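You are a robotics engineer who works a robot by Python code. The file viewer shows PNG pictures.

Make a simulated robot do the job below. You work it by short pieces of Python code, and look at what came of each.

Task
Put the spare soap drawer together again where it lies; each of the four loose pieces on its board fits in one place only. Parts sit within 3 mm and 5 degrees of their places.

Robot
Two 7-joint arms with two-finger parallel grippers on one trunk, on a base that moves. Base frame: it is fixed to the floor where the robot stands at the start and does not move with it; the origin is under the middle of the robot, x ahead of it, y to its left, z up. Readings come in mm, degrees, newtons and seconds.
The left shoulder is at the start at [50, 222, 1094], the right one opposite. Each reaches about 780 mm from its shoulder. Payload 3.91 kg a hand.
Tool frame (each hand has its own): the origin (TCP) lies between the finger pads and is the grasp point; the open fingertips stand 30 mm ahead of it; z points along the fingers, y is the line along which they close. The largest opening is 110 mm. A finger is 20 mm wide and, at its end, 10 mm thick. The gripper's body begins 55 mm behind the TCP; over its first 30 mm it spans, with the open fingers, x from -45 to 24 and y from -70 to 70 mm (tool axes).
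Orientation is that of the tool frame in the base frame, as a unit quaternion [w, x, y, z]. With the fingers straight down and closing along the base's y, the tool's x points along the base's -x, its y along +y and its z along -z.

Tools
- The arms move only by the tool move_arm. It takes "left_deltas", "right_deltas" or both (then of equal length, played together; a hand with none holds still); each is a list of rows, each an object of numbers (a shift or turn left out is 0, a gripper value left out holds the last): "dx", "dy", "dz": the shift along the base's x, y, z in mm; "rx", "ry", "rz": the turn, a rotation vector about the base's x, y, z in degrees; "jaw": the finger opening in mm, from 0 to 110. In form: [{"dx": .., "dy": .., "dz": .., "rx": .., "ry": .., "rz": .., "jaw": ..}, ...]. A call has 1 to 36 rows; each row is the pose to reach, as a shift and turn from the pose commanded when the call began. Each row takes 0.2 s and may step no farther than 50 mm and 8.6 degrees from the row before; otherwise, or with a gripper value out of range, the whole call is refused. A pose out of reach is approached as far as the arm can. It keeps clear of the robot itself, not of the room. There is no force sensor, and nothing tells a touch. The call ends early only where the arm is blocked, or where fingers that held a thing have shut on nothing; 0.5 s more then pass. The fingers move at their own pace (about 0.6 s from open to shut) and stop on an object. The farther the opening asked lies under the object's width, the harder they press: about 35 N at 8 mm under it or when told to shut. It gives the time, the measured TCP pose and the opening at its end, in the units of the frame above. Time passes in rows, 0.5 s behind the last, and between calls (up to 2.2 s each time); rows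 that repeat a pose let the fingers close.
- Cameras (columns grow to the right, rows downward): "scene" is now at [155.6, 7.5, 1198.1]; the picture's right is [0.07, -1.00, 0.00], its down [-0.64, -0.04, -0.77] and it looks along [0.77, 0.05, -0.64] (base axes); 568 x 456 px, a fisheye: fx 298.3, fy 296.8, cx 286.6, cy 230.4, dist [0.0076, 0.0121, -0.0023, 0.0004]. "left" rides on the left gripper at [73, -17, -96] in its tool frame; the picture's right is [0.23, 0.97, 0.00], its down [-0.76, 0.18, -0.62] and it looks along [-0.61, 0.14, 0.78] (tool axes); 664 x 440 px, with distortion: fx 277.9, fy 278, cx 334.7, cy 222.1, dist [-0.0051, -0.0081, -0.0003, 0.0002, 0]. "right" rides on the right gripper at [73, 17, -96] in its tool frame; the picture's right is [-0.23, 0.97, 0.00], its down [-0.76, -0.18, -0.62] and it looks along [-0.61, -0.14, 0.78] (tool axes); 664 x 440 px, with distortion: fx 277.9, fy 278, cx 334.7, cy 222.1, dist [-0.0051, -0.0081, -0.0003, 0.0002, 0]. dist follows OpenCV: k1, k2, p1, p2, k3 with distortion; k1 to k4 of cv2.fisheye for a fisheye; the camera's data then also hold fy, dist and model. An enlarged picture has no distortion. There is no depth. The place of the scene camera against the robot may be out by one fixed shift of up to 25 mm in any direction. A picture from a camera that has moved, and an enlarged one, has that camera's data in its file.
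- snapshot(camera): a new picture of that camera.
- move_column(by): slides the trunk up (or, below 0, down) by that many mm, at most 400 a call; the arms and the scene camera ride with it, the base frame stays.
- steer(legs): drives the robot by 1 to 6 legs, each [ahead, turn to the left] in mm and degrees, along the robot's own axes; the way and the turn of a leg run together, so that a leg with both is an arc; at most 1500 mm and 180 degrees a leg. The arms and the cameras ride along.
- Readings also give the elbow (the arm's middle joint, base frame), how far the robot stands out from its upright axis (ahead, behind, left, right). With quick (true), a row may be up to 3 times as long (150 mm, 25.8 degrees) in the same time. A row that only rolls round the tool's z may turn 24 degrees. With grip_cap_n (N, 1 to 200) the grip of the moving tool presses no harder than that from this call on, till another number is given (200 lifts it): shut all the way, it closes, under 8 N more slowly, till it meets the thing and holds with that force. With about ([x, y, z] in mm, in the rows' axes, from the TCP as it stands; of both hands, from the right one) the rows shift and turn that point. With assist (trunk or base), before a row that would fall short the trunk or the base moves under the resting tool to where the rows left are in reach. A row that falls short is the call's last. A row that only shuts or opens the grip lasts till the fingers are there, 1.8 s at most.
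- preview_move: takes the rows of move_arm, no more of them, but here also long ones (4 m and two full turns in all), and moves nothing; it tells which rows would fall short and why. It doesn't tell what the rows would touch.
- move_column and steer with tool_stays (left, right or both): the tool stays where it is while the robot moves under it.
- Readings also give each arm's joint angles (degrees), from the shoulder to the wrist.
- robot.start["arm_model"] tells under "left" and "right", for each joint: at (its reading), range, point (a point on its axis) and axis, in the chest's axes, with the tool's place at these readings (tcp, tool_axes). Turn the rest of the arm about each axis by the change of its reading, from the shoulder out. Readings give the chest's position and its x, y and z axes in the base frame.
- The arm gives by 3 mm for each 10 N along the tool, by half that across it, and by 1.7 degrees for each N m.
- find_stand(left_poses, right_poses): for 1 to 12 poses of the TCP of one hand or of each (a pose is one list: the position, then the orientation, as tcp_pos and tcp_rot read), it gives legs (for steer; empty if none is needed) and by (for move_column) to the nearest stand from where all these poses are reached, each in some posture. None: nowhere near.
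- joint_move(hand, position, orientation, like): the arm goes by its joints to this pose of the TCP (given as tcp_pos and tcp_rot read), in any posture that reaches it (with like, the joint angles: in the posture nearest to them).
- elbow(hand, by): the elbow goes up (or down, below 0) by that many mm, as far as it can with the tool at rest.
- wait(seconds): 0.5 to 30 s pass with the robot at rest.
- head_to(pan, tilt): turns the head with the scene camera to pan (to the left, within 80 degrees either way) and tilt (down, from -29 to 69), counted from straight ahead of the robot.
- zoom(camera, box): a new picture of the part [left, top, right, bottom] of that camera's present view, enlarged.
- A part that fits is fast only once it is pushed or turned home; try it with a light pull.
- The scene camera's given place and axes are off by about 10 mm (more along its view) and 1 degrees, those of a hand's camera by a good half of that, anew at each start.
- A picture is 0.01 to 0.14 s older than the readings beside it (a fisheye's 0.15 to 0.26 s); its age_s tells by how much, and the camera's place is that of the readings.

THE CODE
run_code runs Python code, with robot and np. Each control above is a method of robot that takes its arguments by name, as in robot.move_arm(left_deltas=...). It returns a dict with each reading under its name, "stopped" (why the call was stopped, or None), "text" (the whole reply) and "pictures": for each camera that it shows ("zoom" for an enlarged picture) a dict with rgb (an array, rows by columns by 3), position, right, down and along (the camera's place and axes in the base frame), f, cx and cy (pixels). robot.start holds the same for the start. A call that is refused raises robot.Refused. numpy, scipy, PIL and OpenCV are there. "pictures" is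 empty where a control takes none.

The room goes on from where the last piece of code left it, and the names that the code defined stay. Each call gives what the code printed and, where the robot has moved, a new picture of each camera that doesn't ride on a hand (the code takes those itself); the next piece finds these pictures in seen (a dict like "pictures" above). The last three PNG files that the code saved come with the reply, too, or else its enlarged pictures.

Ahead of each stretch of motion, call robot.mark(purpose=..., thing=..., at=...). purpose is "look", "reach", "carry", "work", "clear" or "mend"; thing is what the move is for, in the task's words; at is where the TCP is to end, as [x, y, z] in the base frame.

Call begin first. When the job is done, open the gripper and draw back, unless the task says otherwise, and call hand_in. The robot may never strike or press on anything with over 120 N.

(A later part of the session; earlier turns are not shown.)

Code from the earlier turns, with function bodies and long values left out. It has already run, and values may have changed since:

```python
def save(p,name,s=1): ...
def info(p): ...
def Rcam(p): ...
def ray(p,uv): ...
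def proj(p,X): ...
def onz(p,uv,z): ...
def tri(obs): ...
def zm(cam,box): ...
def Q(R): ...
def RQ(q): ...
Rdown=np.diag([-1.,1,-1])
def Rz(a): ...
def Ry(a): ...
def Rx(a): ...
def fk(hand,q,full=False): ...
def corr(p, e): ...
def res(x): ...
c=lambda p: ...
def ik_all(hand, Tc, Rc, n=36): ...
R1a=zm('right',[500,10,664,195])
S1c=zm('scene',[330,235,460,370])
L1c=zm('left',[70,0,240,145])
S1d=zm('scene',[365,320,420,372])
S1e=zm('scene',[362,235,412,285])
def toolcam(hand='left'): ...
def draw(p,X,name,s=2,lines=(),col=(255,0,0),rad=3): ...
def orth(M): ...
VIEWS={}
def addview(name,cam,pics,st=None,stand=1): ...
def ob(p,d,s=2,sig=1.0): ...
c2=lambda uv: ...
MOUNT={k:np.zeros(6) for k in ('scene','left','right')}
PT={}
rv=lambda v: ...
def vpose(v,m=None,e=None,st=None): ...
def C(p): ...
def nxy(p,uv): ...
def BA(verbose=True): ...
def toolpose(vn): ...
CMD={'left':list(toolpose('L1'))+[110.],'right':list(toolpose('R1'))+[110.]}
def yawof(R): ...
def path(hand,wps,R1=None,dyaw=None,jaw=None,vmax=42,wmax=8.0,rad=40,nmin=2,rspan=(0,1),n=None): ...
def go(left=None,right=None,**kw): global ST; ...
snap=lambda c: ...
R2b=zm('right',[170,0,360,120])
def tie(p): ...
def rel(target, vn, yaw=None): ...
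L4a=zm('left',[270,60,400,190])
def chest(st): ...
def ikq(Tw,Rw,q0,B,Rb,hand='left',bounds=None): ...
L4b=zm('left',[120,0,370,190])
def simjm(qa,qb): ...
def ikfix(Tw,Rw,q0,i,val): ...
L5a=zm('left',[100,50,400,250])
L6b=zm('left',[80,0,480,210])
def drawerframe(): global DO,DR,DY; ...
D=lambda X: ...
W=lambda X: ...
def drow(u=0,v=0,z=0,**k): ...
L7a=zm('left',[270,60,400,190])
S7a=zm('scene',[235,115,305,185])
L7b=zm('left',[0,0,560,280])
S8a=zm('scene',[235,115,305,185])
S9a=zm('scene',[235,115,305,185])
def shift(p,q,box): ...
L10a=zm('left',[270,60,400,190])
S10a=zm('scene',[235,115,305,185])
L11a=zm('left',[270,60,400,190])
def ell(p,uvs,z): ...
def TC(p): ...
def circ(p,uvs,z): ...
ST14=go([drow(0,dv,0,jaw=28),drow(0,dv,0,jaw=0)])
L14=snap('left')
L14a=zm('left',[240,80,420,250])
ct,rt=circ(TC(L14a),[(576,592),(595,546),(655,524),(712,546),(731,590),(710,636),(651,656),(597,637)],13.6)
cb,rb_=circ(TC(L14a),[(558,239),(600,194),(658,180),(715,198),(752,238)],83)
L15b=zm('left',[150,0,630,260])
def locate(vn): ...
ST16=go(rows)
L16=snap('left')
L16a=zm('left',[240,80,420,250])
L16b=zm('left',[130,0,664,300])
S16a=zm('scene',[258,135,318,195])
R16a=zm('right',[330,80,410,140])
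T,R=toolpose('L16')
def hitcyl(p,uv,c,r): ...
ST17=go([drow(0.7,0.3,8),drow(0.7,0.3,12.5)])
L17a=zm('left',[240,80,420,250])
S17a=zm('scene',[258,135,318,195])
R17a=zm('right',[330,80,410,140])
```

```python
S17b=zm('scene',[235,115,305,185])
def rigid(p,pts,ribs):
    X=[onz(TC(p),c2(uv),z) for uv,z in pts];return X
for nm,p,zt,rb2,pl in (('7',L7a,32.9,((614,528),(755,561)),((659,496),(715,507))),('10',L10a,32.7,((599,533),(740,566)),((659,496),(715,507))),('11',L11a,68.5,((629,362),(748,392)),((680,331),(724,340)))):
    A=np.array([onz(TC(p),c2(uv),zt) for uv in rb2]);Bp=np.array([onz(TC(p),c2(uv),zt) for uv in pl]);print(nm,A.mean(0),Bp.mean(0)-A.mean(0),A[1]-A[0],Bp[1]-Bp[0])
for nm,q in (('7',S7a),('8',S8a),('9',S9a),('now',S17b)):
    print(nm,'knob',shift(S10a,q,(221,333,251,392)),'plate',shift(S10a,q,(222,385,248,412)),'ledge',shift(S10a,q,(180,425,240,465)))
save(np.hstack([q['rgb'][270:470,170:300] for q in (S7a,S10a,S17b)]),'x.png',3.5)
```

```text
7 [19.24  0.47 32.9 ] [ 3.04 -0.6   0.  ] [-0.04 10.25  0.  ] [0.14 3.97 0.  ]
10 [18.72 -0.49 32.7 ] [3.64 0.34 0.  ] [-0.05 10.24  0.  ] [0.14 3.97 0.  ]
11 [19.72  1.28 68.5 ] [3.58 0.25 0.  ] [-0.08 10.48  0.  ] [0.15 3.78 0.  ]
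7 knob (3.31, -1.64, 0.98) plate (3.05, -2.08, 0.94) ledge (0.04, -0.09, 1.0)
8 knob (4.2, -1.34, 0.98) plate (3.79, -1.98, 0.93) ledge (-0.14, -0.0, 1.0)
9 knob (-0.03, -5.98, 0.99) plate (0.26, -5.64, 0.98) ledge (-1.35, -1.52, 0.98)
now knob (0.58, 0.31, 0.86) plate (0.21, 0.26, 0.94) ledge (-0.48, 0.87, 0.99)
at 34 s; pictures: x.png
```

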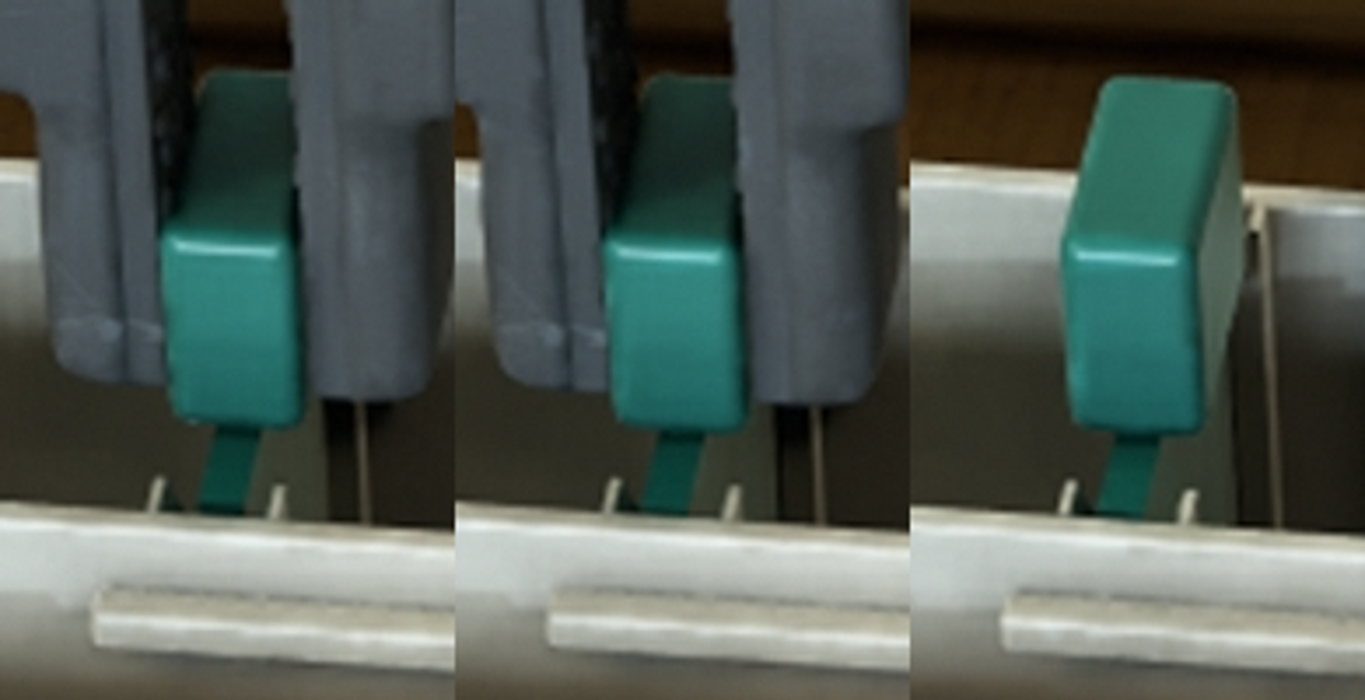

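```python
robot.mark(purpose='clear',thing='blue siphon cap',at=W([0.5,56.5,66]).tolist())
r=go([dict(dz=-3.),dict(dz=-3.,jaw=36.),dict(dz=8.),dict(dz=20.),dict(dz=26.)])
L18=snap('left');L18b=zm('left',[130,0,664,300]);ST18=r
robot.mark(purpose='reach',thing='teal divider',at=W([48.6,116.7,33]).tolist())
rows=path('left',[W([48.6,116.7,76]),W([48.6,116.7,33])],rad=14,vmax=26)
print(D(np.array([[r_['dx'],r_['dy'],r_['dz']] for r_ in rows])+CMD['left'][0]))
ST19=go(rows)
L19a=zm('left',[270,60,400,190]);save(L19a,'L19a.png',2);save(L18b,'L18b.png',2)
print('knob vs. earlier grip',shift(L10a,L19a,(290,300,360,400)),'drawer',shift(L10a,L19a,(380,160,460,240)))
```

```text
left cmd [755.94 115.87 931.  ] [9.4 0.  0. ] meas [756.5, 117.6, 932.1] [ 9.52  0.12 -0.1 ] w 36.4 
  q [74.4, 34.9, -71.2, 64.3, -105.5, 93.1, -130.9] elbow [523.8, 287.4, 1110.4]
t 35.7 stopped None chest [148.6, -16.5, 1174.6] []
[[  3.7   60.78  68.07]
 [ 14.42  74.14  69.97]
 [ 28.73  91.95  72.49]
 [ 43.04 109.78  74.43]
 [ 48.6  116.7   55.98]
 [ 48.6  116.7   38.75]
 [ 48.6  116.7   33.  ]]
left cmd [793.92 183.34 896.56] [9.4 0.  0. ] meas [795.4, 182.9, 897.0] [ 9.52  0.24 -0.1 ] w 36.4 
  q [73.8, 33.3, -71.9, 45.1, -105.7, 86.9, -147.7] elbow [523.7, 275.6, 1107.6]
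t 37.7 stopped None chest [148.6, -16.5, 1174.6] []
knob vs. earlier grip (0.79, -8.16, 0.97) drawer (1.9, -9.88, 0.99)
at 38 s; pictures: scene, L19a.png, L18b.png
```

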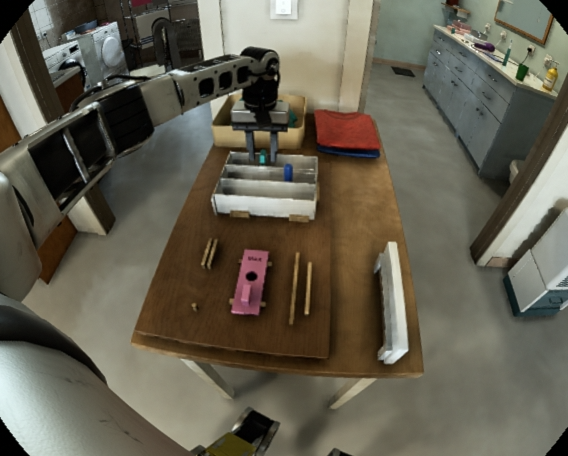

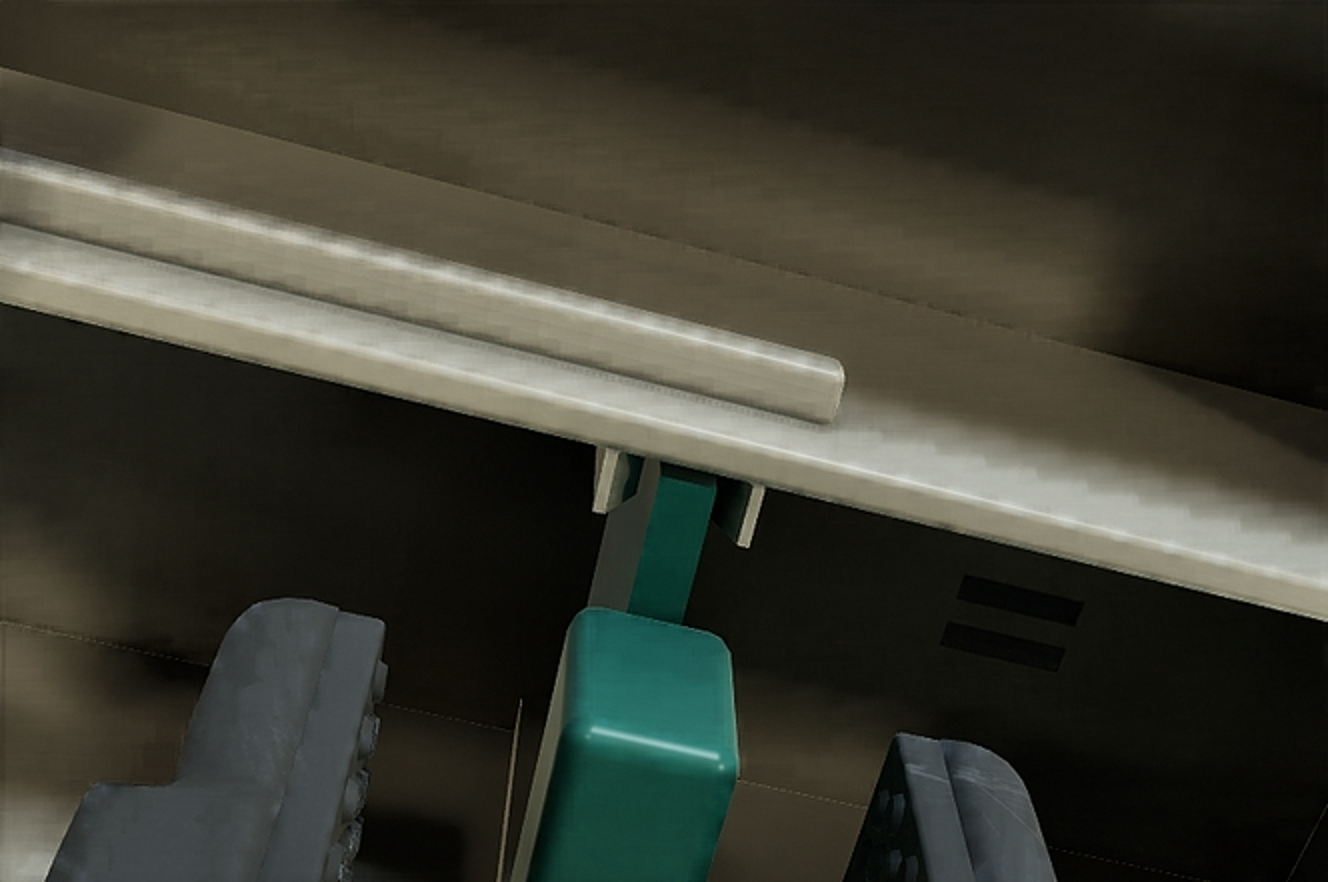

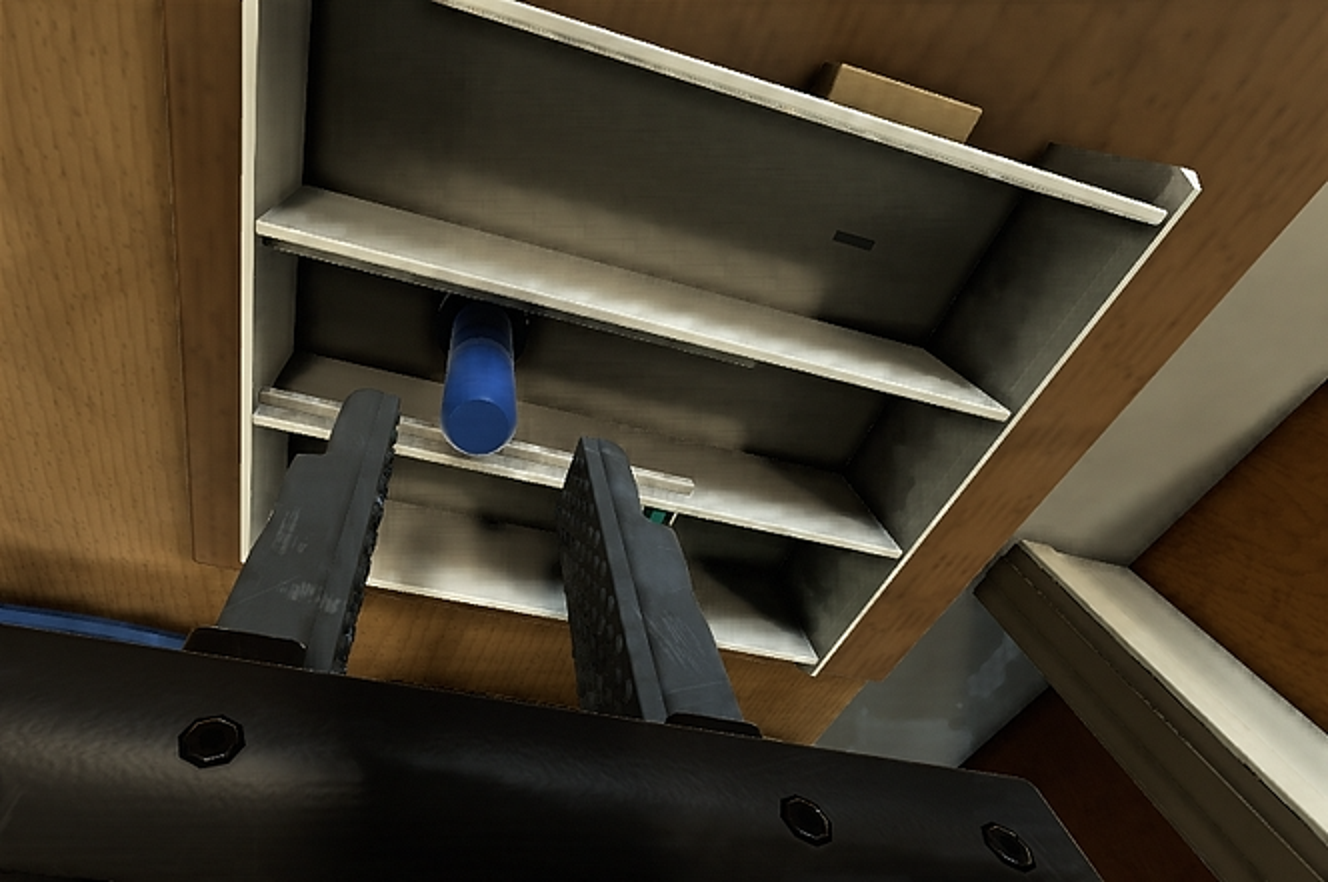

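```python
robot.mark(purpose='work',thing='teal divider',at=W([48.6,116.7,36]).tolist())
S19a=zm('scene',[235,115,305,185]);R19a=zm('right',[320,70,430,160])
ST20=go([dict(jaw=0.),dict(dz=2.5),dict(dz=4.3)])
L20a=zm('left',[270,60,400,190]);S20a=zm('scene',[235,115,305,185]);R20a=zm('right',[320,70,430,160])
print('knob',shift(L19a,L20a,(292,300,360,400)),'plate',shift(L19a,L20a,(312,245,352,320)),'drawer',shift(L19a,L20a,(380,160,460,240)),shift(L19a,L20a,(360,230,400,285)))
print('right: block',shift(R19a,R20a,(50,70,140,155)),shift(R19a,R20a,(55,250,100,380)),'drawer',shift(R19a,R20a,(130,170,170,210)),shift(R19a,R20a,(370,120,410,160)),'teal',shift(R19a,R20a,(312,238,345,265)))
save(L20a,'L20a.png',2)
```

```text
left cmd [793.92 183.34 900.86] [9.4 0.  0. ] meas [796.0, 182.5, 899.5] [ 9.52  0.12 -0.1 ] w 11.0 
  q [74.2, 33.5, -71.9, 45.6, -105.6, 87.3, -147.4] elbow [524.7, 279.3, 1108.6]
t 38.9 stopped None chest [148.6, -16.5, 1174.6] []
knob (3.93, 0.77, 0.96) plate (1.71, 0.42, 0.92) drawer (0.15, -7.39, 0.98) (1.01, -8.74, 0.98)
right: block (0.06, 0.11, 1.0) (-0.04, 0.14, 0.99) drawer (0.04, 0.18, 1.0) (0.02, 0.07, 1.0) teal (5.54, 1.17, 0.91)
at 39 s; pictures: scene, L20a.png
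```

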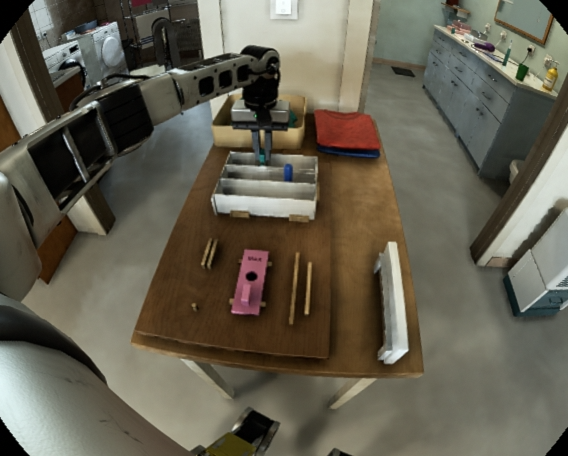

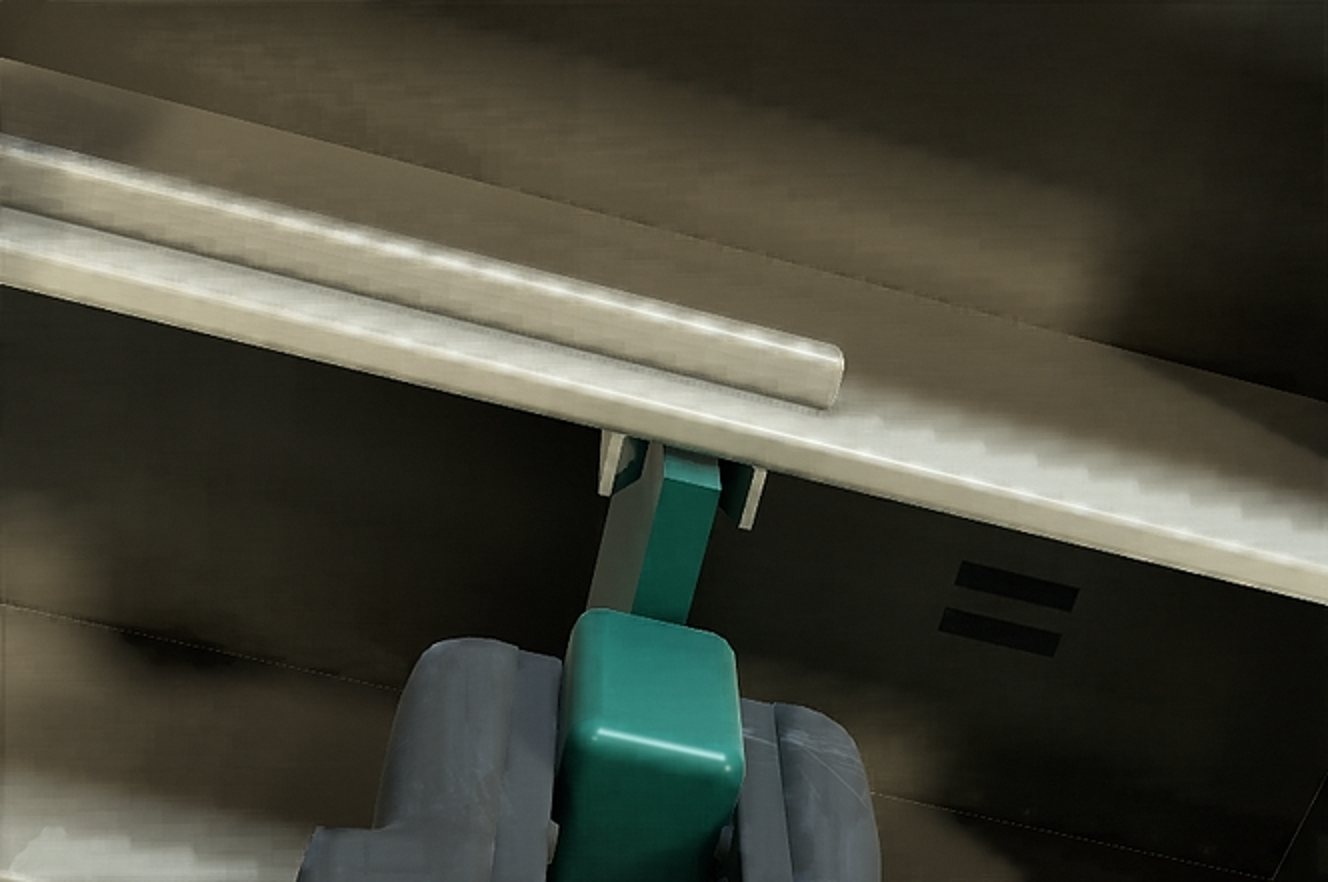

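```python
robot.mark(purpose='work',thing='teal divider',at=W([48.6,116.7,33]).tolist())
zs=[8,28,44,48,42,32,18,4,-5,-10,-14.5]
ST21=go([drow(0,-0.2 if i>2 else 0,z) for i,z in enumerate(zs)])
L21a=zm('left',[270,60,400,190]);S21a=zm('scene',[235,115,305,185]);R21a=zm('right',[320,70,430,160])
print(D(ST21['left_tcp_pos']),D(CMD['left'][0]))
print('knob',shift(L20a,L21a,(292,300,360,400)),'drawer vs seated',shift(L19a,L21a,(380,160,460,240)),shift(L19a,L21a,(360,230,400,285)))
save(L21a,'L21a.png',2);save(R21a,'R21a.png',2)
```

```text
left cmd [793.96 183.14 886.36] [9.4 0.  0. ] meas [795.7, 183.4, 896.1] [ 9.52  0.12 -0.1 ] w 11.0 
  q [74.0, 32.9, -72.4, 44.2, -105.4, 86.6, -148.1] elbow [525.6, 275.8, 1109.0]
t 41.5 stopped None chest [148.1, -17.9, 1174.1] []
[ 50.36 116.47  32.54] [ 48.6 116.5  22.8]
knob (-0.04, 0.07, 0.99) drawer vs seated (4.45, -0.87, 0.99) (4.68, -1.05, 0.98)
at 42 s; pictures: scene, L21a.png, R21a.png
```

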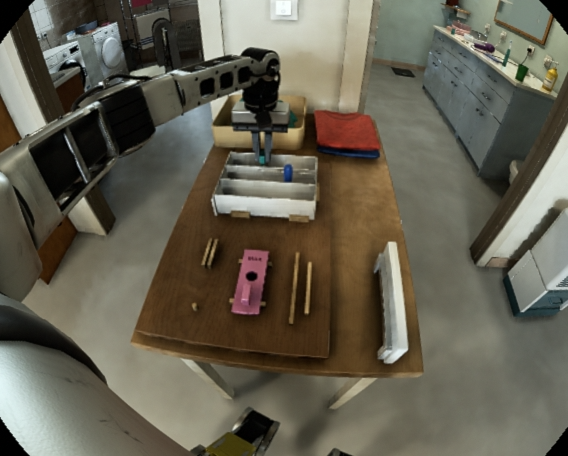

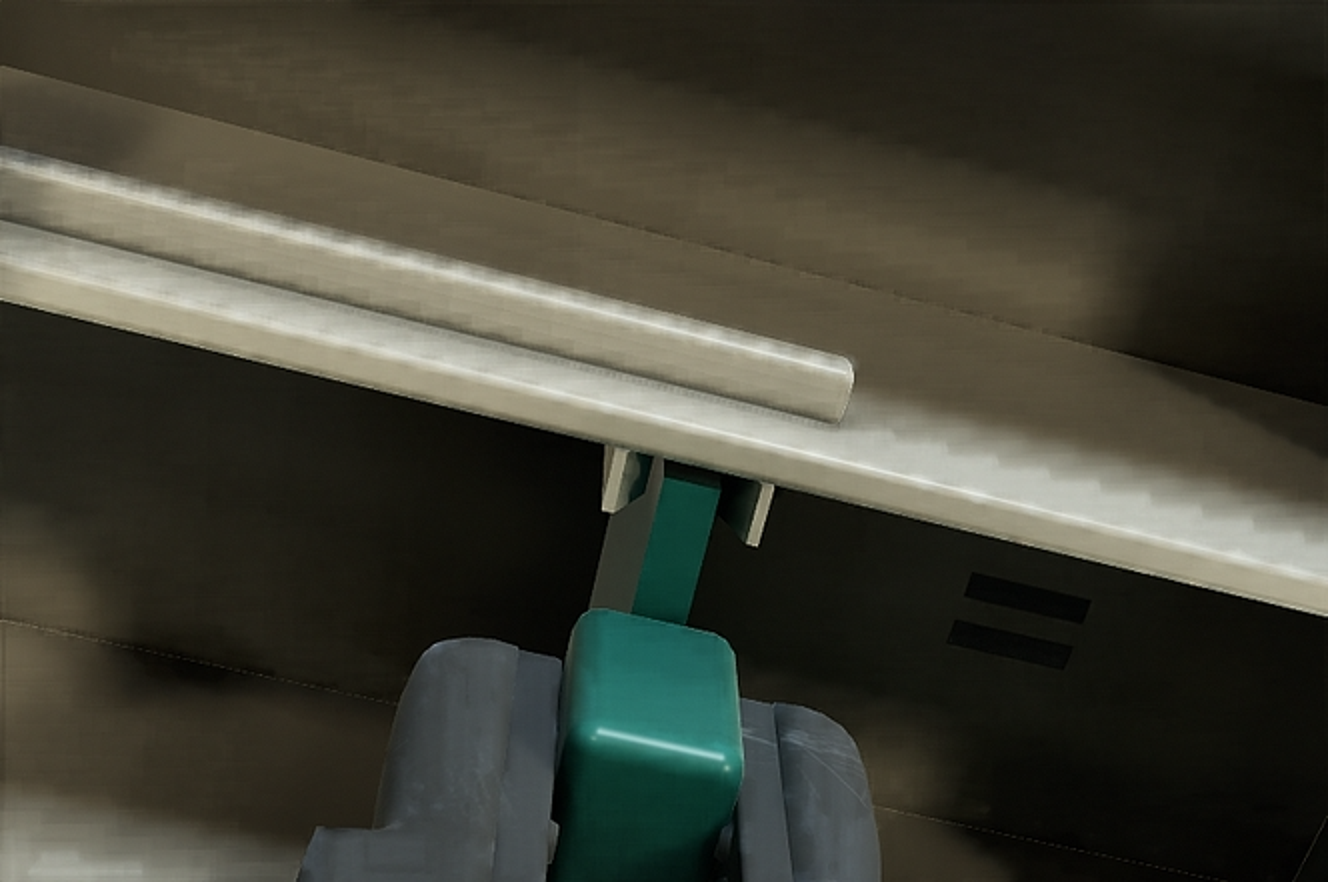

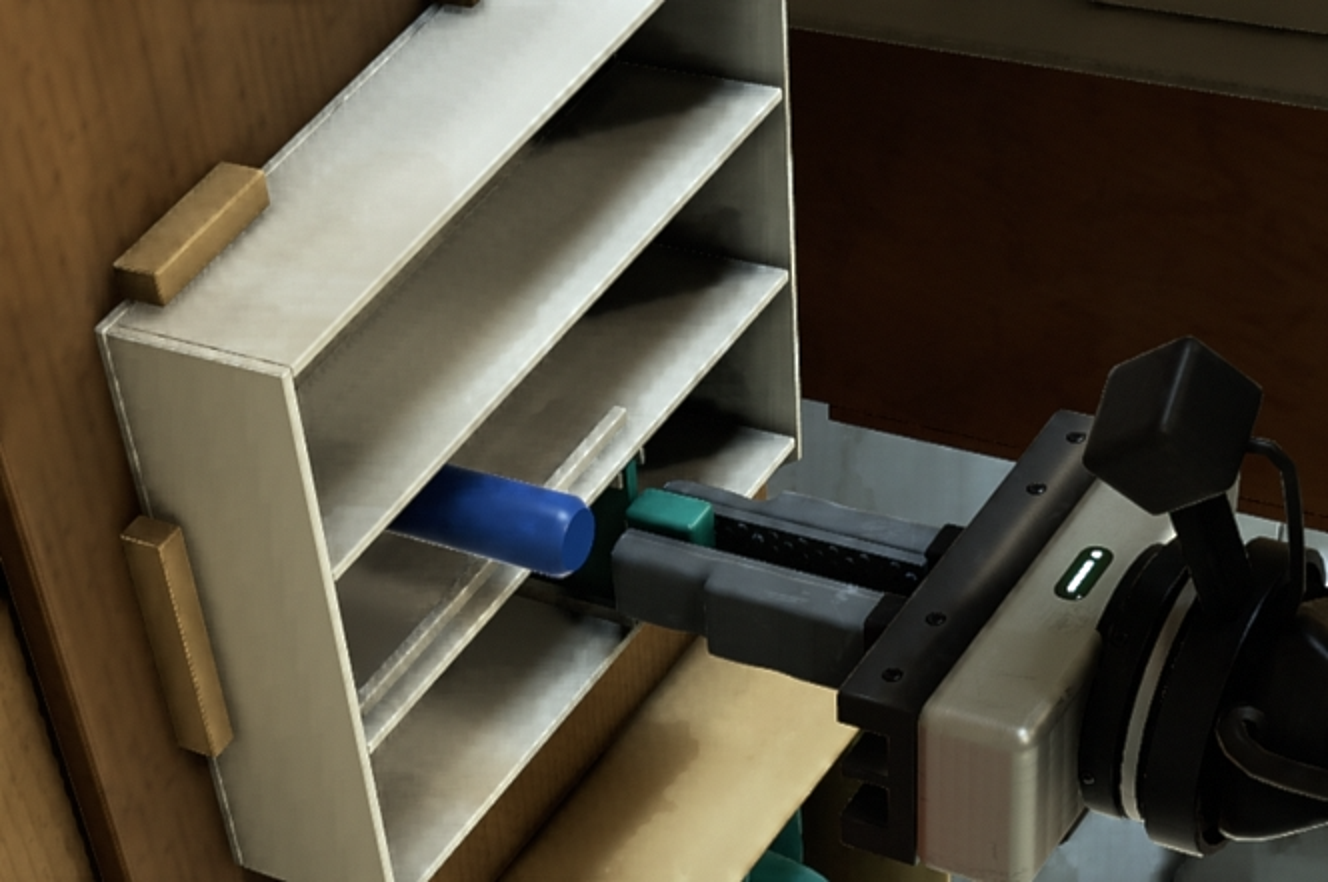

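```python
ST22=go([dict(dz=9.),dict(dz=13.7)])
L22a=zm('left',[270,60,400,190]);S22a=zm('scene',[235,115,305,185]);R22a=zm('right',[320,70,430,160])
print(D(ST22['left_tcp_pos']),D(CMD['left'][0]))
print('knob',shift(L21a,L22a,(292,300,360,400)),'drawer',shift(L21a,L22a,(380,160,460,240)),shift(L21a,L22a,(364,230,404,285)))
print('right: block',shift(R21a,R22a,(50,70,140,155)),shift(R21a,R22a,(55,250,100,380)),'drawer',shift(R21a,R22a,(130,170,170,210)),shift(R21a,R22a,(370,120,410,160)),'teal',shift(R21a,R22a,(312,238,345,265)))
save(L22a,'L22a.png',1)
```

```text
left cmd [793.96 183.14 900.06] [9.4 0.  0. ] meas [794.6, 181.4, 900.7] [ 9.52  0.12 -0.1 ] w 11.0 
  q [74.2, 34.0, -72.4, 46.6, -105.2, 87.3, -146.8] elbow [526.4, 282.6, 1110.3]
t 42.3 stopped None chest [149.7, -16.8, 1173.7] []
[ 48.95 114.68  37.14] [ 48.6 116.5  36.5]
knob (0.08, -0.05, 0.99) drawer (-1.09, -1.34, 0.97) (0.12, -2.6, 0.97)
right: block (0.75, -2.32, 0.99) (1.25, -1.89, 0.97) drawer (1.03, -2.91, 0.99) (1.88, -2.95, 0.99) teal (7.87, -2.13, 0.97)
at 42 s; pictures: scene, L22a.png
```

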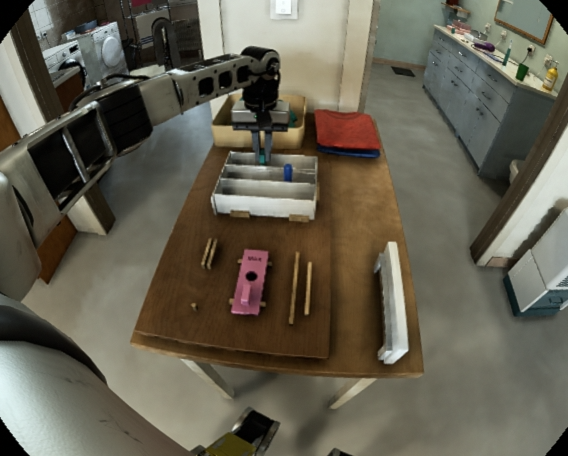

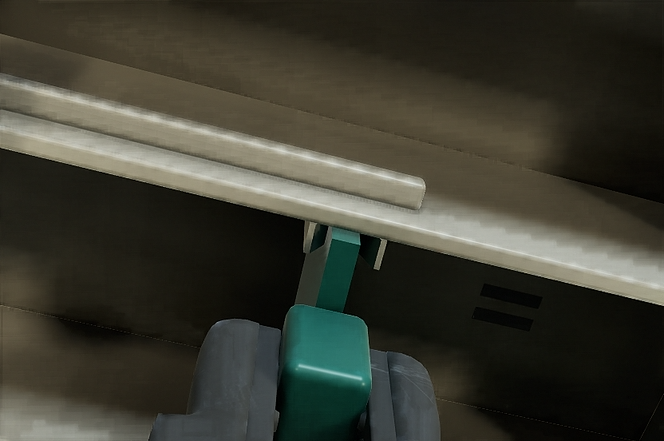

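```python
robot.mark(purpose='clear',thing='teal divider',at=W([48.6,116.5,66]).tolist())
ST23=go([dict(dz=-4.),dict(dz=-6.5),dict(dz=-6.5,jaw=40.),dict(dz=6.),dict(dz=22.),dict(dz=30.)])
L23a=zm('left',[270,60,400,190]);save(L23a,'L23a.png',1)
S23c=zm('scene',[330,235,460,370]);print('panel moved?',shift(S1c,S23c,(180,400,320,500)),shift(S1c,S23c,(150,20,250,140)),'table corner',shift(S1c,S23c,(330,480,400,540)))
for k in ('cN','cNs','cNb','cNlb','cF','cFs','cFlb'):print(k,PT[k])
pv=(PT['cF']+PT['cFs']-PT['cN']-PT['cNs']);PY=np.degrees(np.arctan2(pv[1],pv[0]));PO=(PT['cF']+PT['cFs']+PT['cN']+PT['cNs'])/4;PRm=Rz(PY)
Pn=lambda X:(np.array(X)-PO)@PRm;Pw=lambda X:np.array(X)@PRm.T+PO
print(PY,PO,{k:Pn(PT[k]).round(1).tolist() for k in ('cN','cNs','cNb','cNlb','cF','cFs','cFlb')})
print('block/panel junction',Pn(onz(C(S1d),c2((531,619)),PO[2])),Pn(onz(C(S1e),c2((503,460)),PO[2])),Pn(onz(C(L1c),c2((866,771)),PO[2])))
x=tri([(C(S1e),c2((630,291))),(C(L1c),c2((812,833))),(C(R1a),c2((99,541))),(C(R2b),c2((758,773)))]);print('top far',Pn(x[0]),x[1])
zt=x[0][2];print([Pn(onz(C(S1d),c2(uv),zt-1)) for uv in ((812,620),(632,595))],[Pn(onz(C(S1e),c2(uv),zt-1)) for uv in ((695,310),(562,300))])
```

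```text
left cmd [793.96 183.14 930.06] [9.4 0.  0. ] meas [793.6, 182.4, 930.1] [ 9.52  0.24 -0.1 ] w 39.8 
  q [77.0, 35.1, -72.1, 48.7, -104.6, 90.7, -145.9] elbow [524.8, 284.9, 1121.4]
t 44.6 stopped None chest [149.7, -16.8, 1173.8] []
panel moved? (0.96, -0.42, 1.0) (2.0, -0.58, 0.99) table corner (0.98, -0.76, 0.99)
cN [ 440.35 -113.81  844.93]
cNs [ 445.52 -112.44  844.87]
cNb [ 439.56 -113.7   801.07]
cNlb [ 452.77 -112.37  798.72]
cF [616.92 -87.38 844.92]
cFs [610.95 -88.28 844.95]
cFlb [604.4  -89.61 798.63]
8.41455860164877 [ 528.44 -100.48  844.92] {'cN': [-89.1, -0.3, 0.0], 'cNs': [-83.8, 0.3, -0.0], 'cNb': [-89.8, -0.1, -43.8], 'cNlb': [-76.6, -0.7, -46.2], 'cF': [89.5, 0.0, 0.0], 'cFs': [83.4, -0.0, 0.0], 'cFlb': [76.7, -0.4, -46.3]}
block/panel junction [-88.96  -9.35   0.  ] [89.46 -8.99  0.  ] [88.82 -9.23  0.  ]
top far [ 96.08 -17.54  25.79] [0.2, 0.5, 0.2, 0.4]
[array([-94.57, -25.07,  24.79]), array([-94.22,  -9.79,  24.79])] [array([ 94.79, -24.9 ,  24.79]), array([94.47, -9.71, 24.79])]
at 45 s; pictures: scene, L23a.png
```

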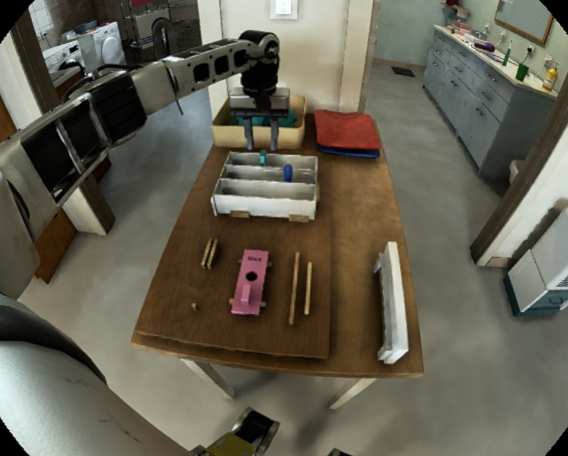

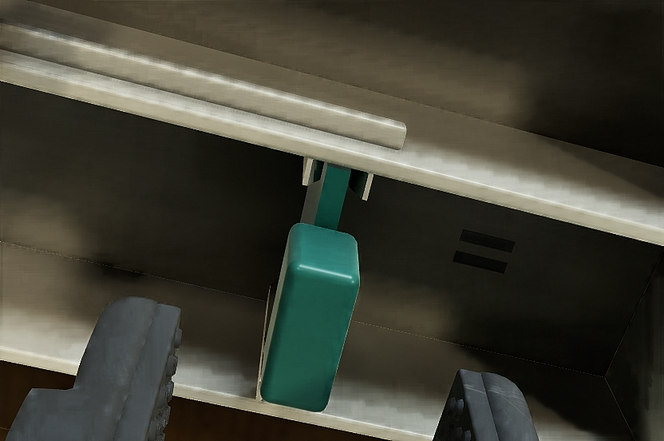

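```python
g=Pw([0,-17.25,34]);print(g)
rows=path('left',[[745,125,958],[g[0],g[1],958],[g[0],g[1],920]],R1=Rz(PY)@Rdown,jaw=44,rad=30,vmax=46)
print(len(rows));pv=robot.preview_move(left_deltas=rows+[dict(rows[-1],dz=rows[-1]['dz']-42)])['text'];print(pv)
if 'every row' in pv:
    robot.mark(purpose='reach',thing='front panel',at=g.tolist())
    ST24=go(rows)
    L24=snap('left');L24a=zm('left',[240,130,440,290]);S24c=zm('scene',[330,235,460,370]);save(L24,'L24.png',2);save(S24c,'S24c.png',2)
    print('panel moved?',shift(S1c,S24c,(180,400,320,500)),'table corner',shift(S1c,S24c,(330,480,400,540)))
```

```text
[ 530.96 -117.54  878.92]
12
every row is in reach
left cmd [ 530.96 -117.54  920.  ] [8.41 0.   0.  ] meas [532.5, -117.5, 921.9] [ 8.49 -0.34 -0.03] w 42.6 
  q [71.9, 12.0, -80.8, 95.4, -107.4, 96.8, -77.8] elbow [528.8, 168.3, 1084.8]
t 47.5 stopped None chest [149.4, -17.1, 1174.6] []
panel moved? (0.91, 0.1, 1.0) table corner (0.06, -1.96, 0.99)
at 47 s; pictures: scene, L24.png, S24c.png
```

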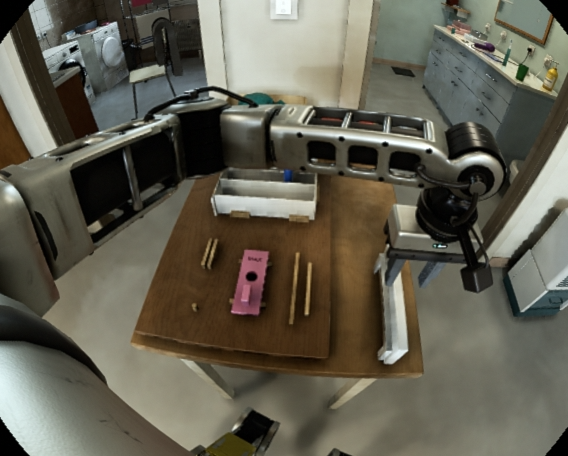

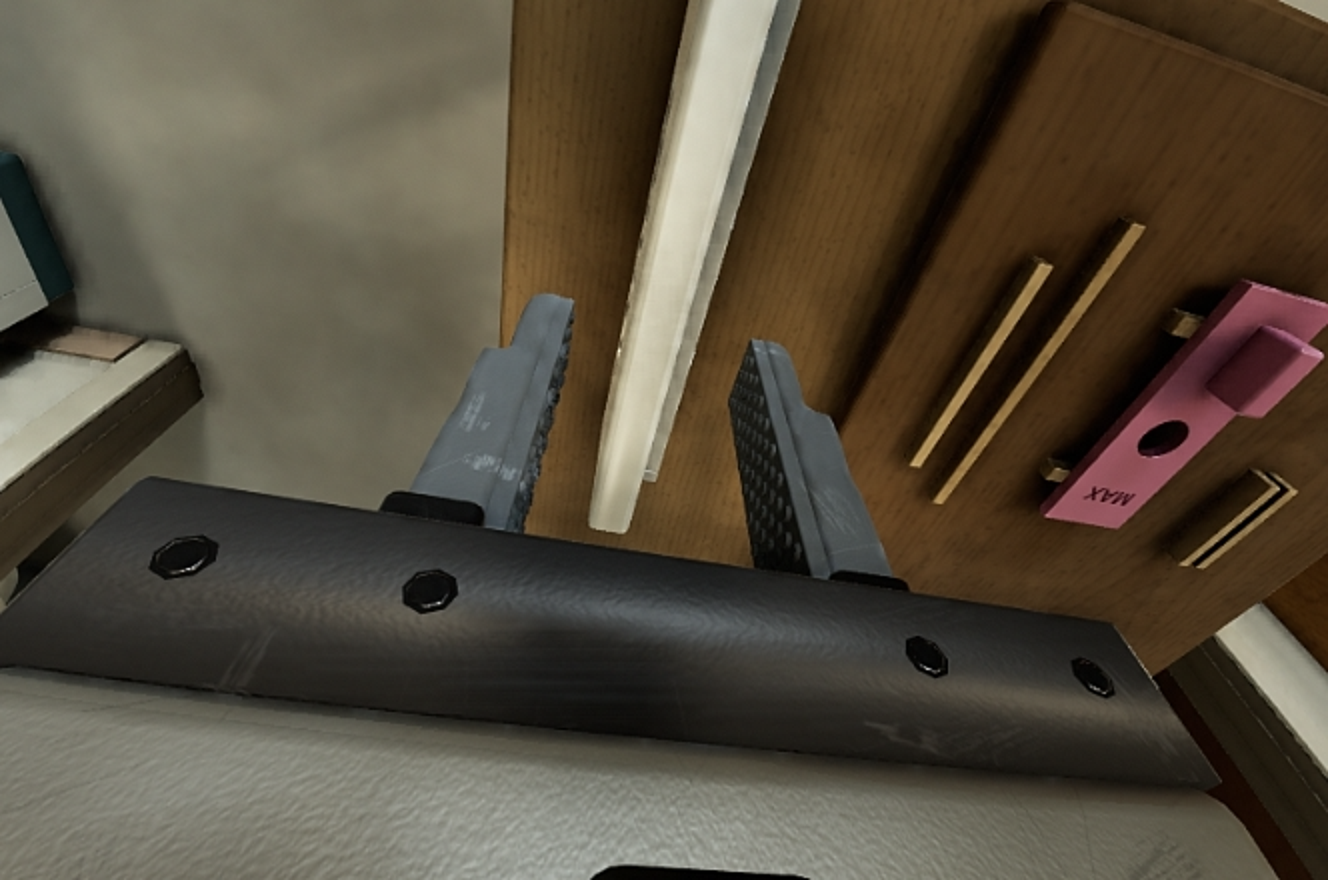

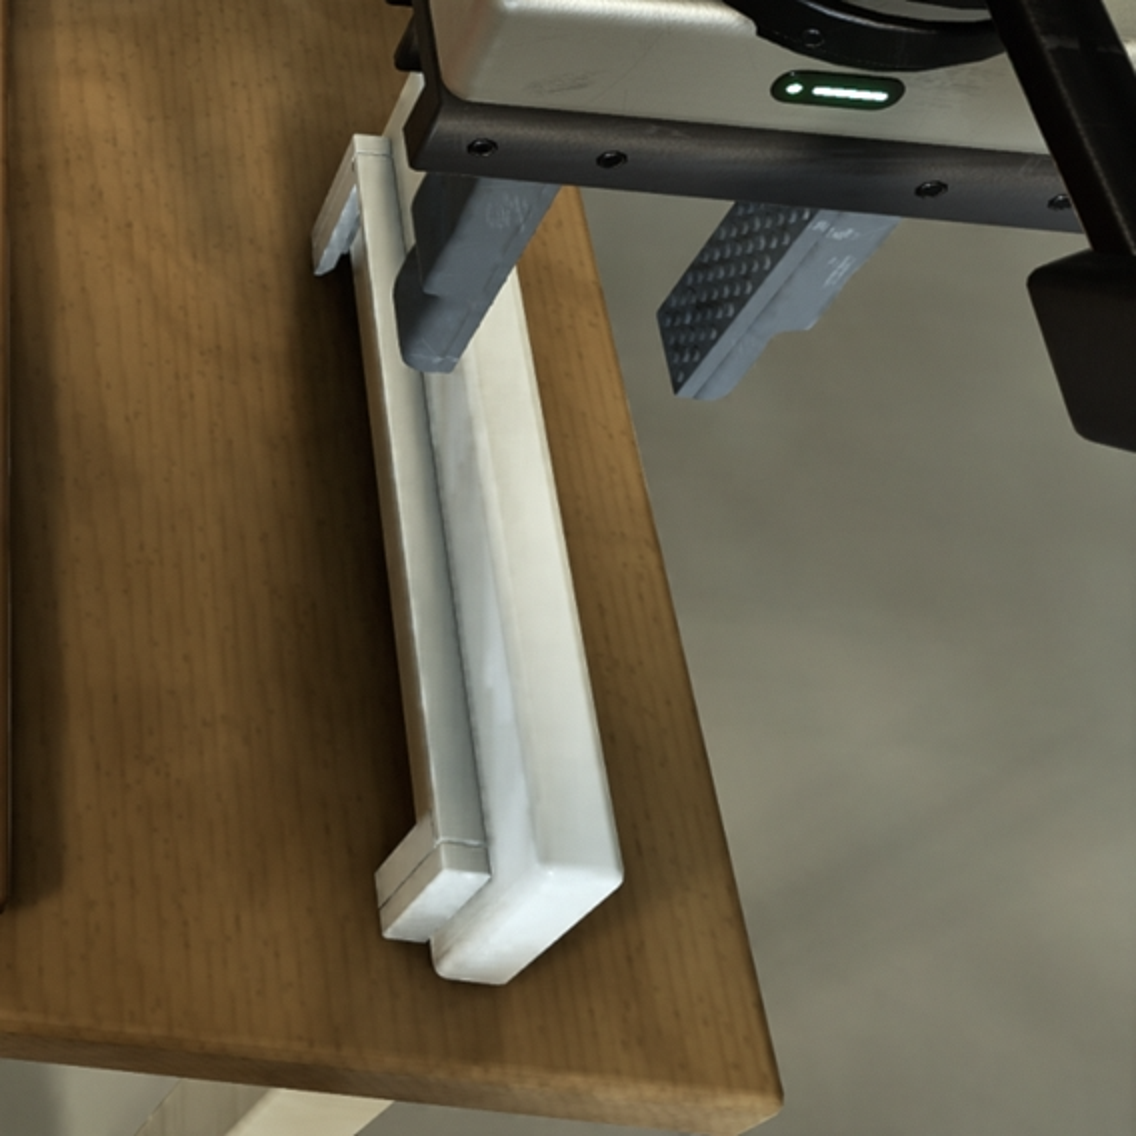

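```python
L24b=zm('left',[230,0,460,160]);L24c=zm('left',[440,100,664,290])
save(L24a,'L24a.png',2);save(L24b,'L24b.png',2);save(L24c,'L24c.png',2)
```

```text
at 47 s; pictures: L24a.png, L24b.png, L24c.png
```

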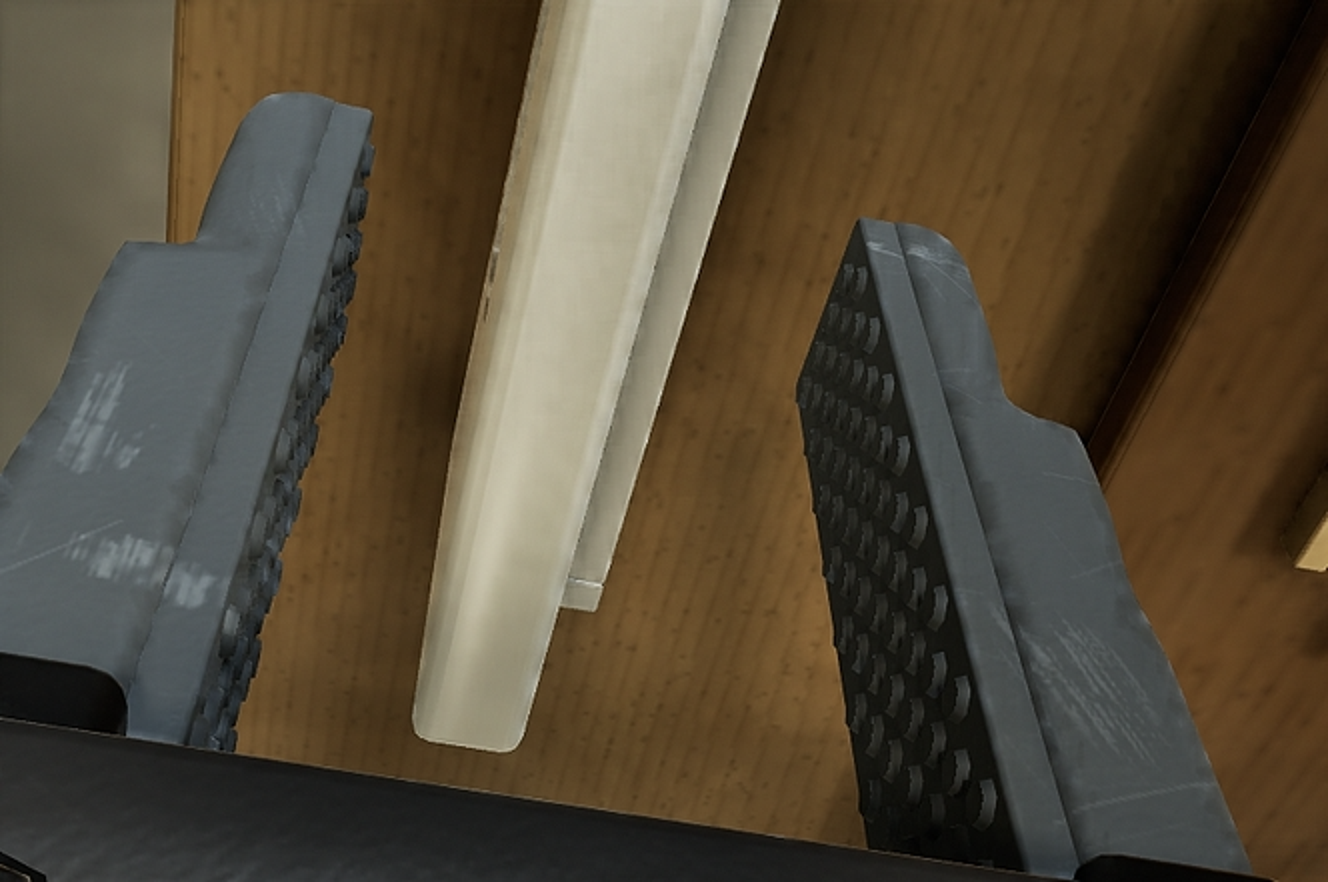

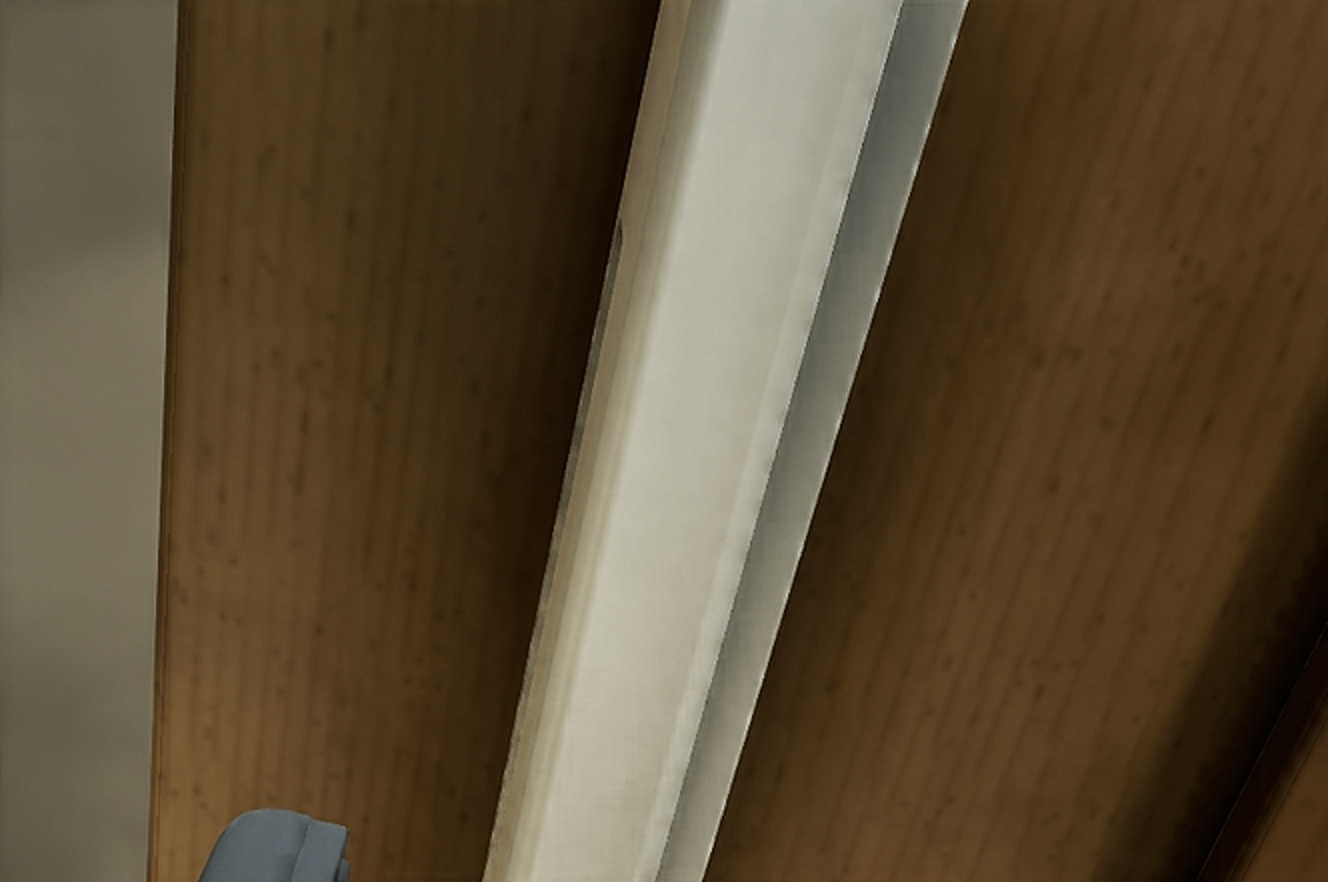

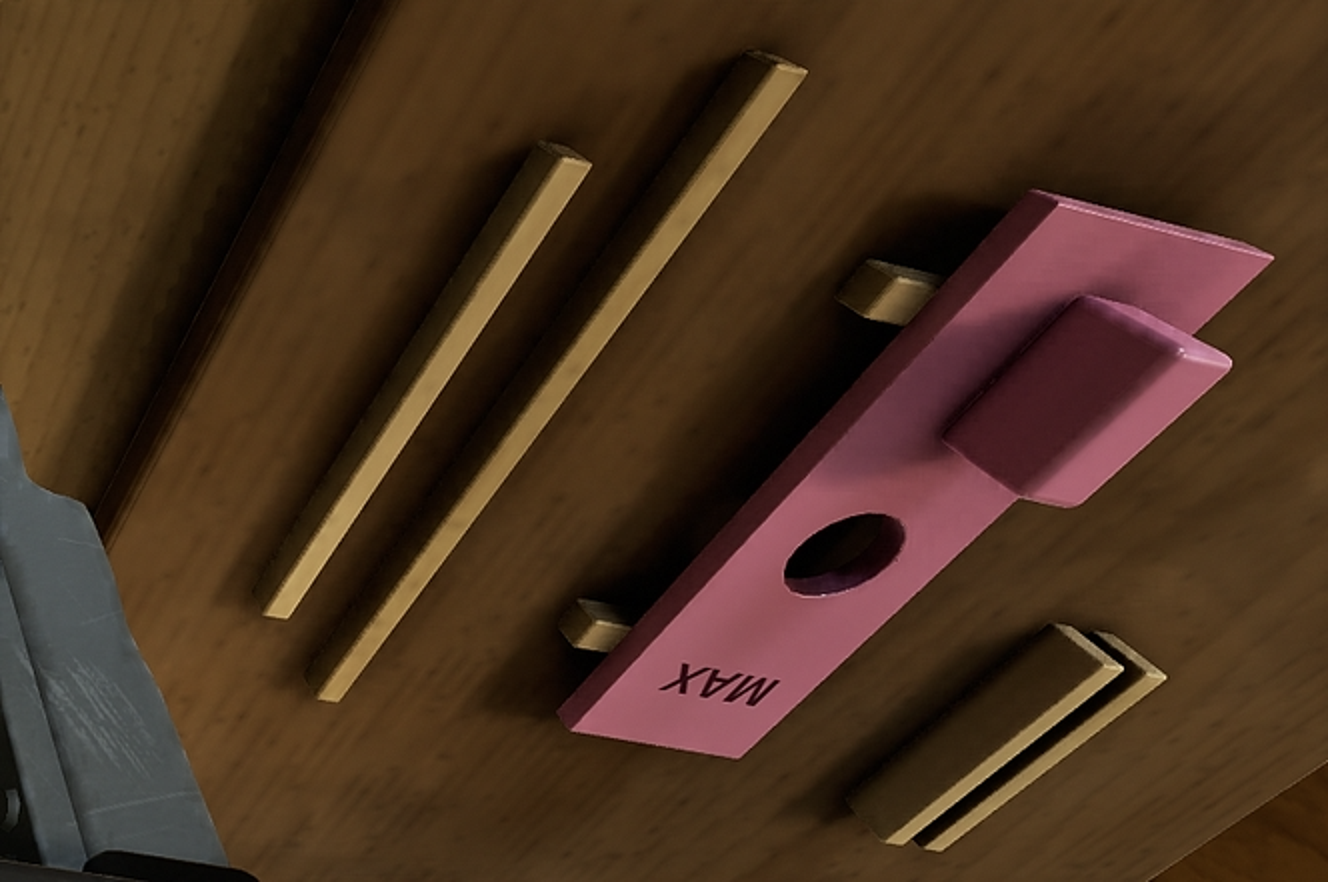

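```python
addview('L24','left',[L24,L24a,L24b,L24c],ST24)
ob(L24a,dict(cF=(597,613),cFs=(604,585)),2,1.3)
ob(L24c,dict(pNL=(1274,258),pNR=(1059,203),pFR=(571,731),pFL=(741,759),hole=(845,555),r1NL=(808,71),r1NR=(777,63),r2NL=(593,164),r2NR=(560,156),r1FL=(336,702),r1FR=(317,699),r2FL=(287,619),r2FR=(264,615)),2,1.3)
BA(False);drawerframe();print(VIEWS['L24']['e'],MOUNT['left'])
pv=(PT['cF']+PT['cFs']-PT['cN']-PT['cNs']);PY=np.degrees(np.arctan2(pv[1],pv[0]));PO=(PT['cF']+PT['cFs']+PT['cN']+PT['cNs'])/4;PRm=Rz(PY)
print(PY,PO,{k:Pn(PT[k]).round(1).tolist() for k in ('cN','cNs','cNb','cNlb','cF','cFs','cFlb')})
T,R=toolpose('L24');print('tcp',Pn(T),yawof(R))
print('block edge',[Pn(onz(C(p),c2(uv),PO[2])) for p,uv in ((L24b,(969,0)),(L24b,(703,880)),(L24a,(780,0)),(L24a,(606,580)))])
print('panel inner top',[Pn(onz(C(p),c2(uv),PO[2]+24)) for p,uv in ((L24b,(903,0)),(L24b,(658,880)),(L24a,(729,0)),(L24a,(526,730)))])
print('panel outer bottom',[Pn(onz(C(p),c2(uv),PO[2]-44.5)) for p,uv in ((L24b,(661,0)),(L24b,(483,880)),(L24a,(543,0)),(L24a,(455,430)))])
```

```text
[ 0.18 -0.24  0.9   0.01 -0.01 -0.01] [ 2.07  2.72  3.49 -0.08  0.53 -0.01]
8.39586027172808 [ 528.   -100.3   844.74] {'cN': [-89.0, -0.3, 0.0], 'cNs': [-83.7, 0.3, -0.1], 'cNb': [-89.7, -0.1, -43.9], 'cNlb': [-76.5, -0.7, -46.3], 'cF': [89.3, 0.1, 0.0], 'cFs': [83.4, -0.1, 0.0], 'cFlb': [76.8, -0.4, -46.4]}
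tcp [  2.22 -18.52  78.12] [ 8.5  -0.31  0.05]
block edge [array([-75.37,  -0.35,   0.  ]), array([12.24, -0.12,  0.  ]), array([-8.81, -0.35,  0.  ]), array([82.27,  0.03,  0.  ])]
panel inner top [array([-73.1 ,  -9.78,  24.  ]), array([ 2.26, -9.35, 24.  ]), array([-15.82,  -9.74,  24.  ]), array([91.68, -9.23, 24.  ])]
panel outer bottom [array([-69.29, -25.54, -44.5 ]), array([ 40.77, -25.18, -44.5 ]), array([ 14.25, -25.19, -44.5 ]), array([ 92.72, -25.09, -44.5 ])]
at 47 s; pictures: none, as the robot has not moved
```

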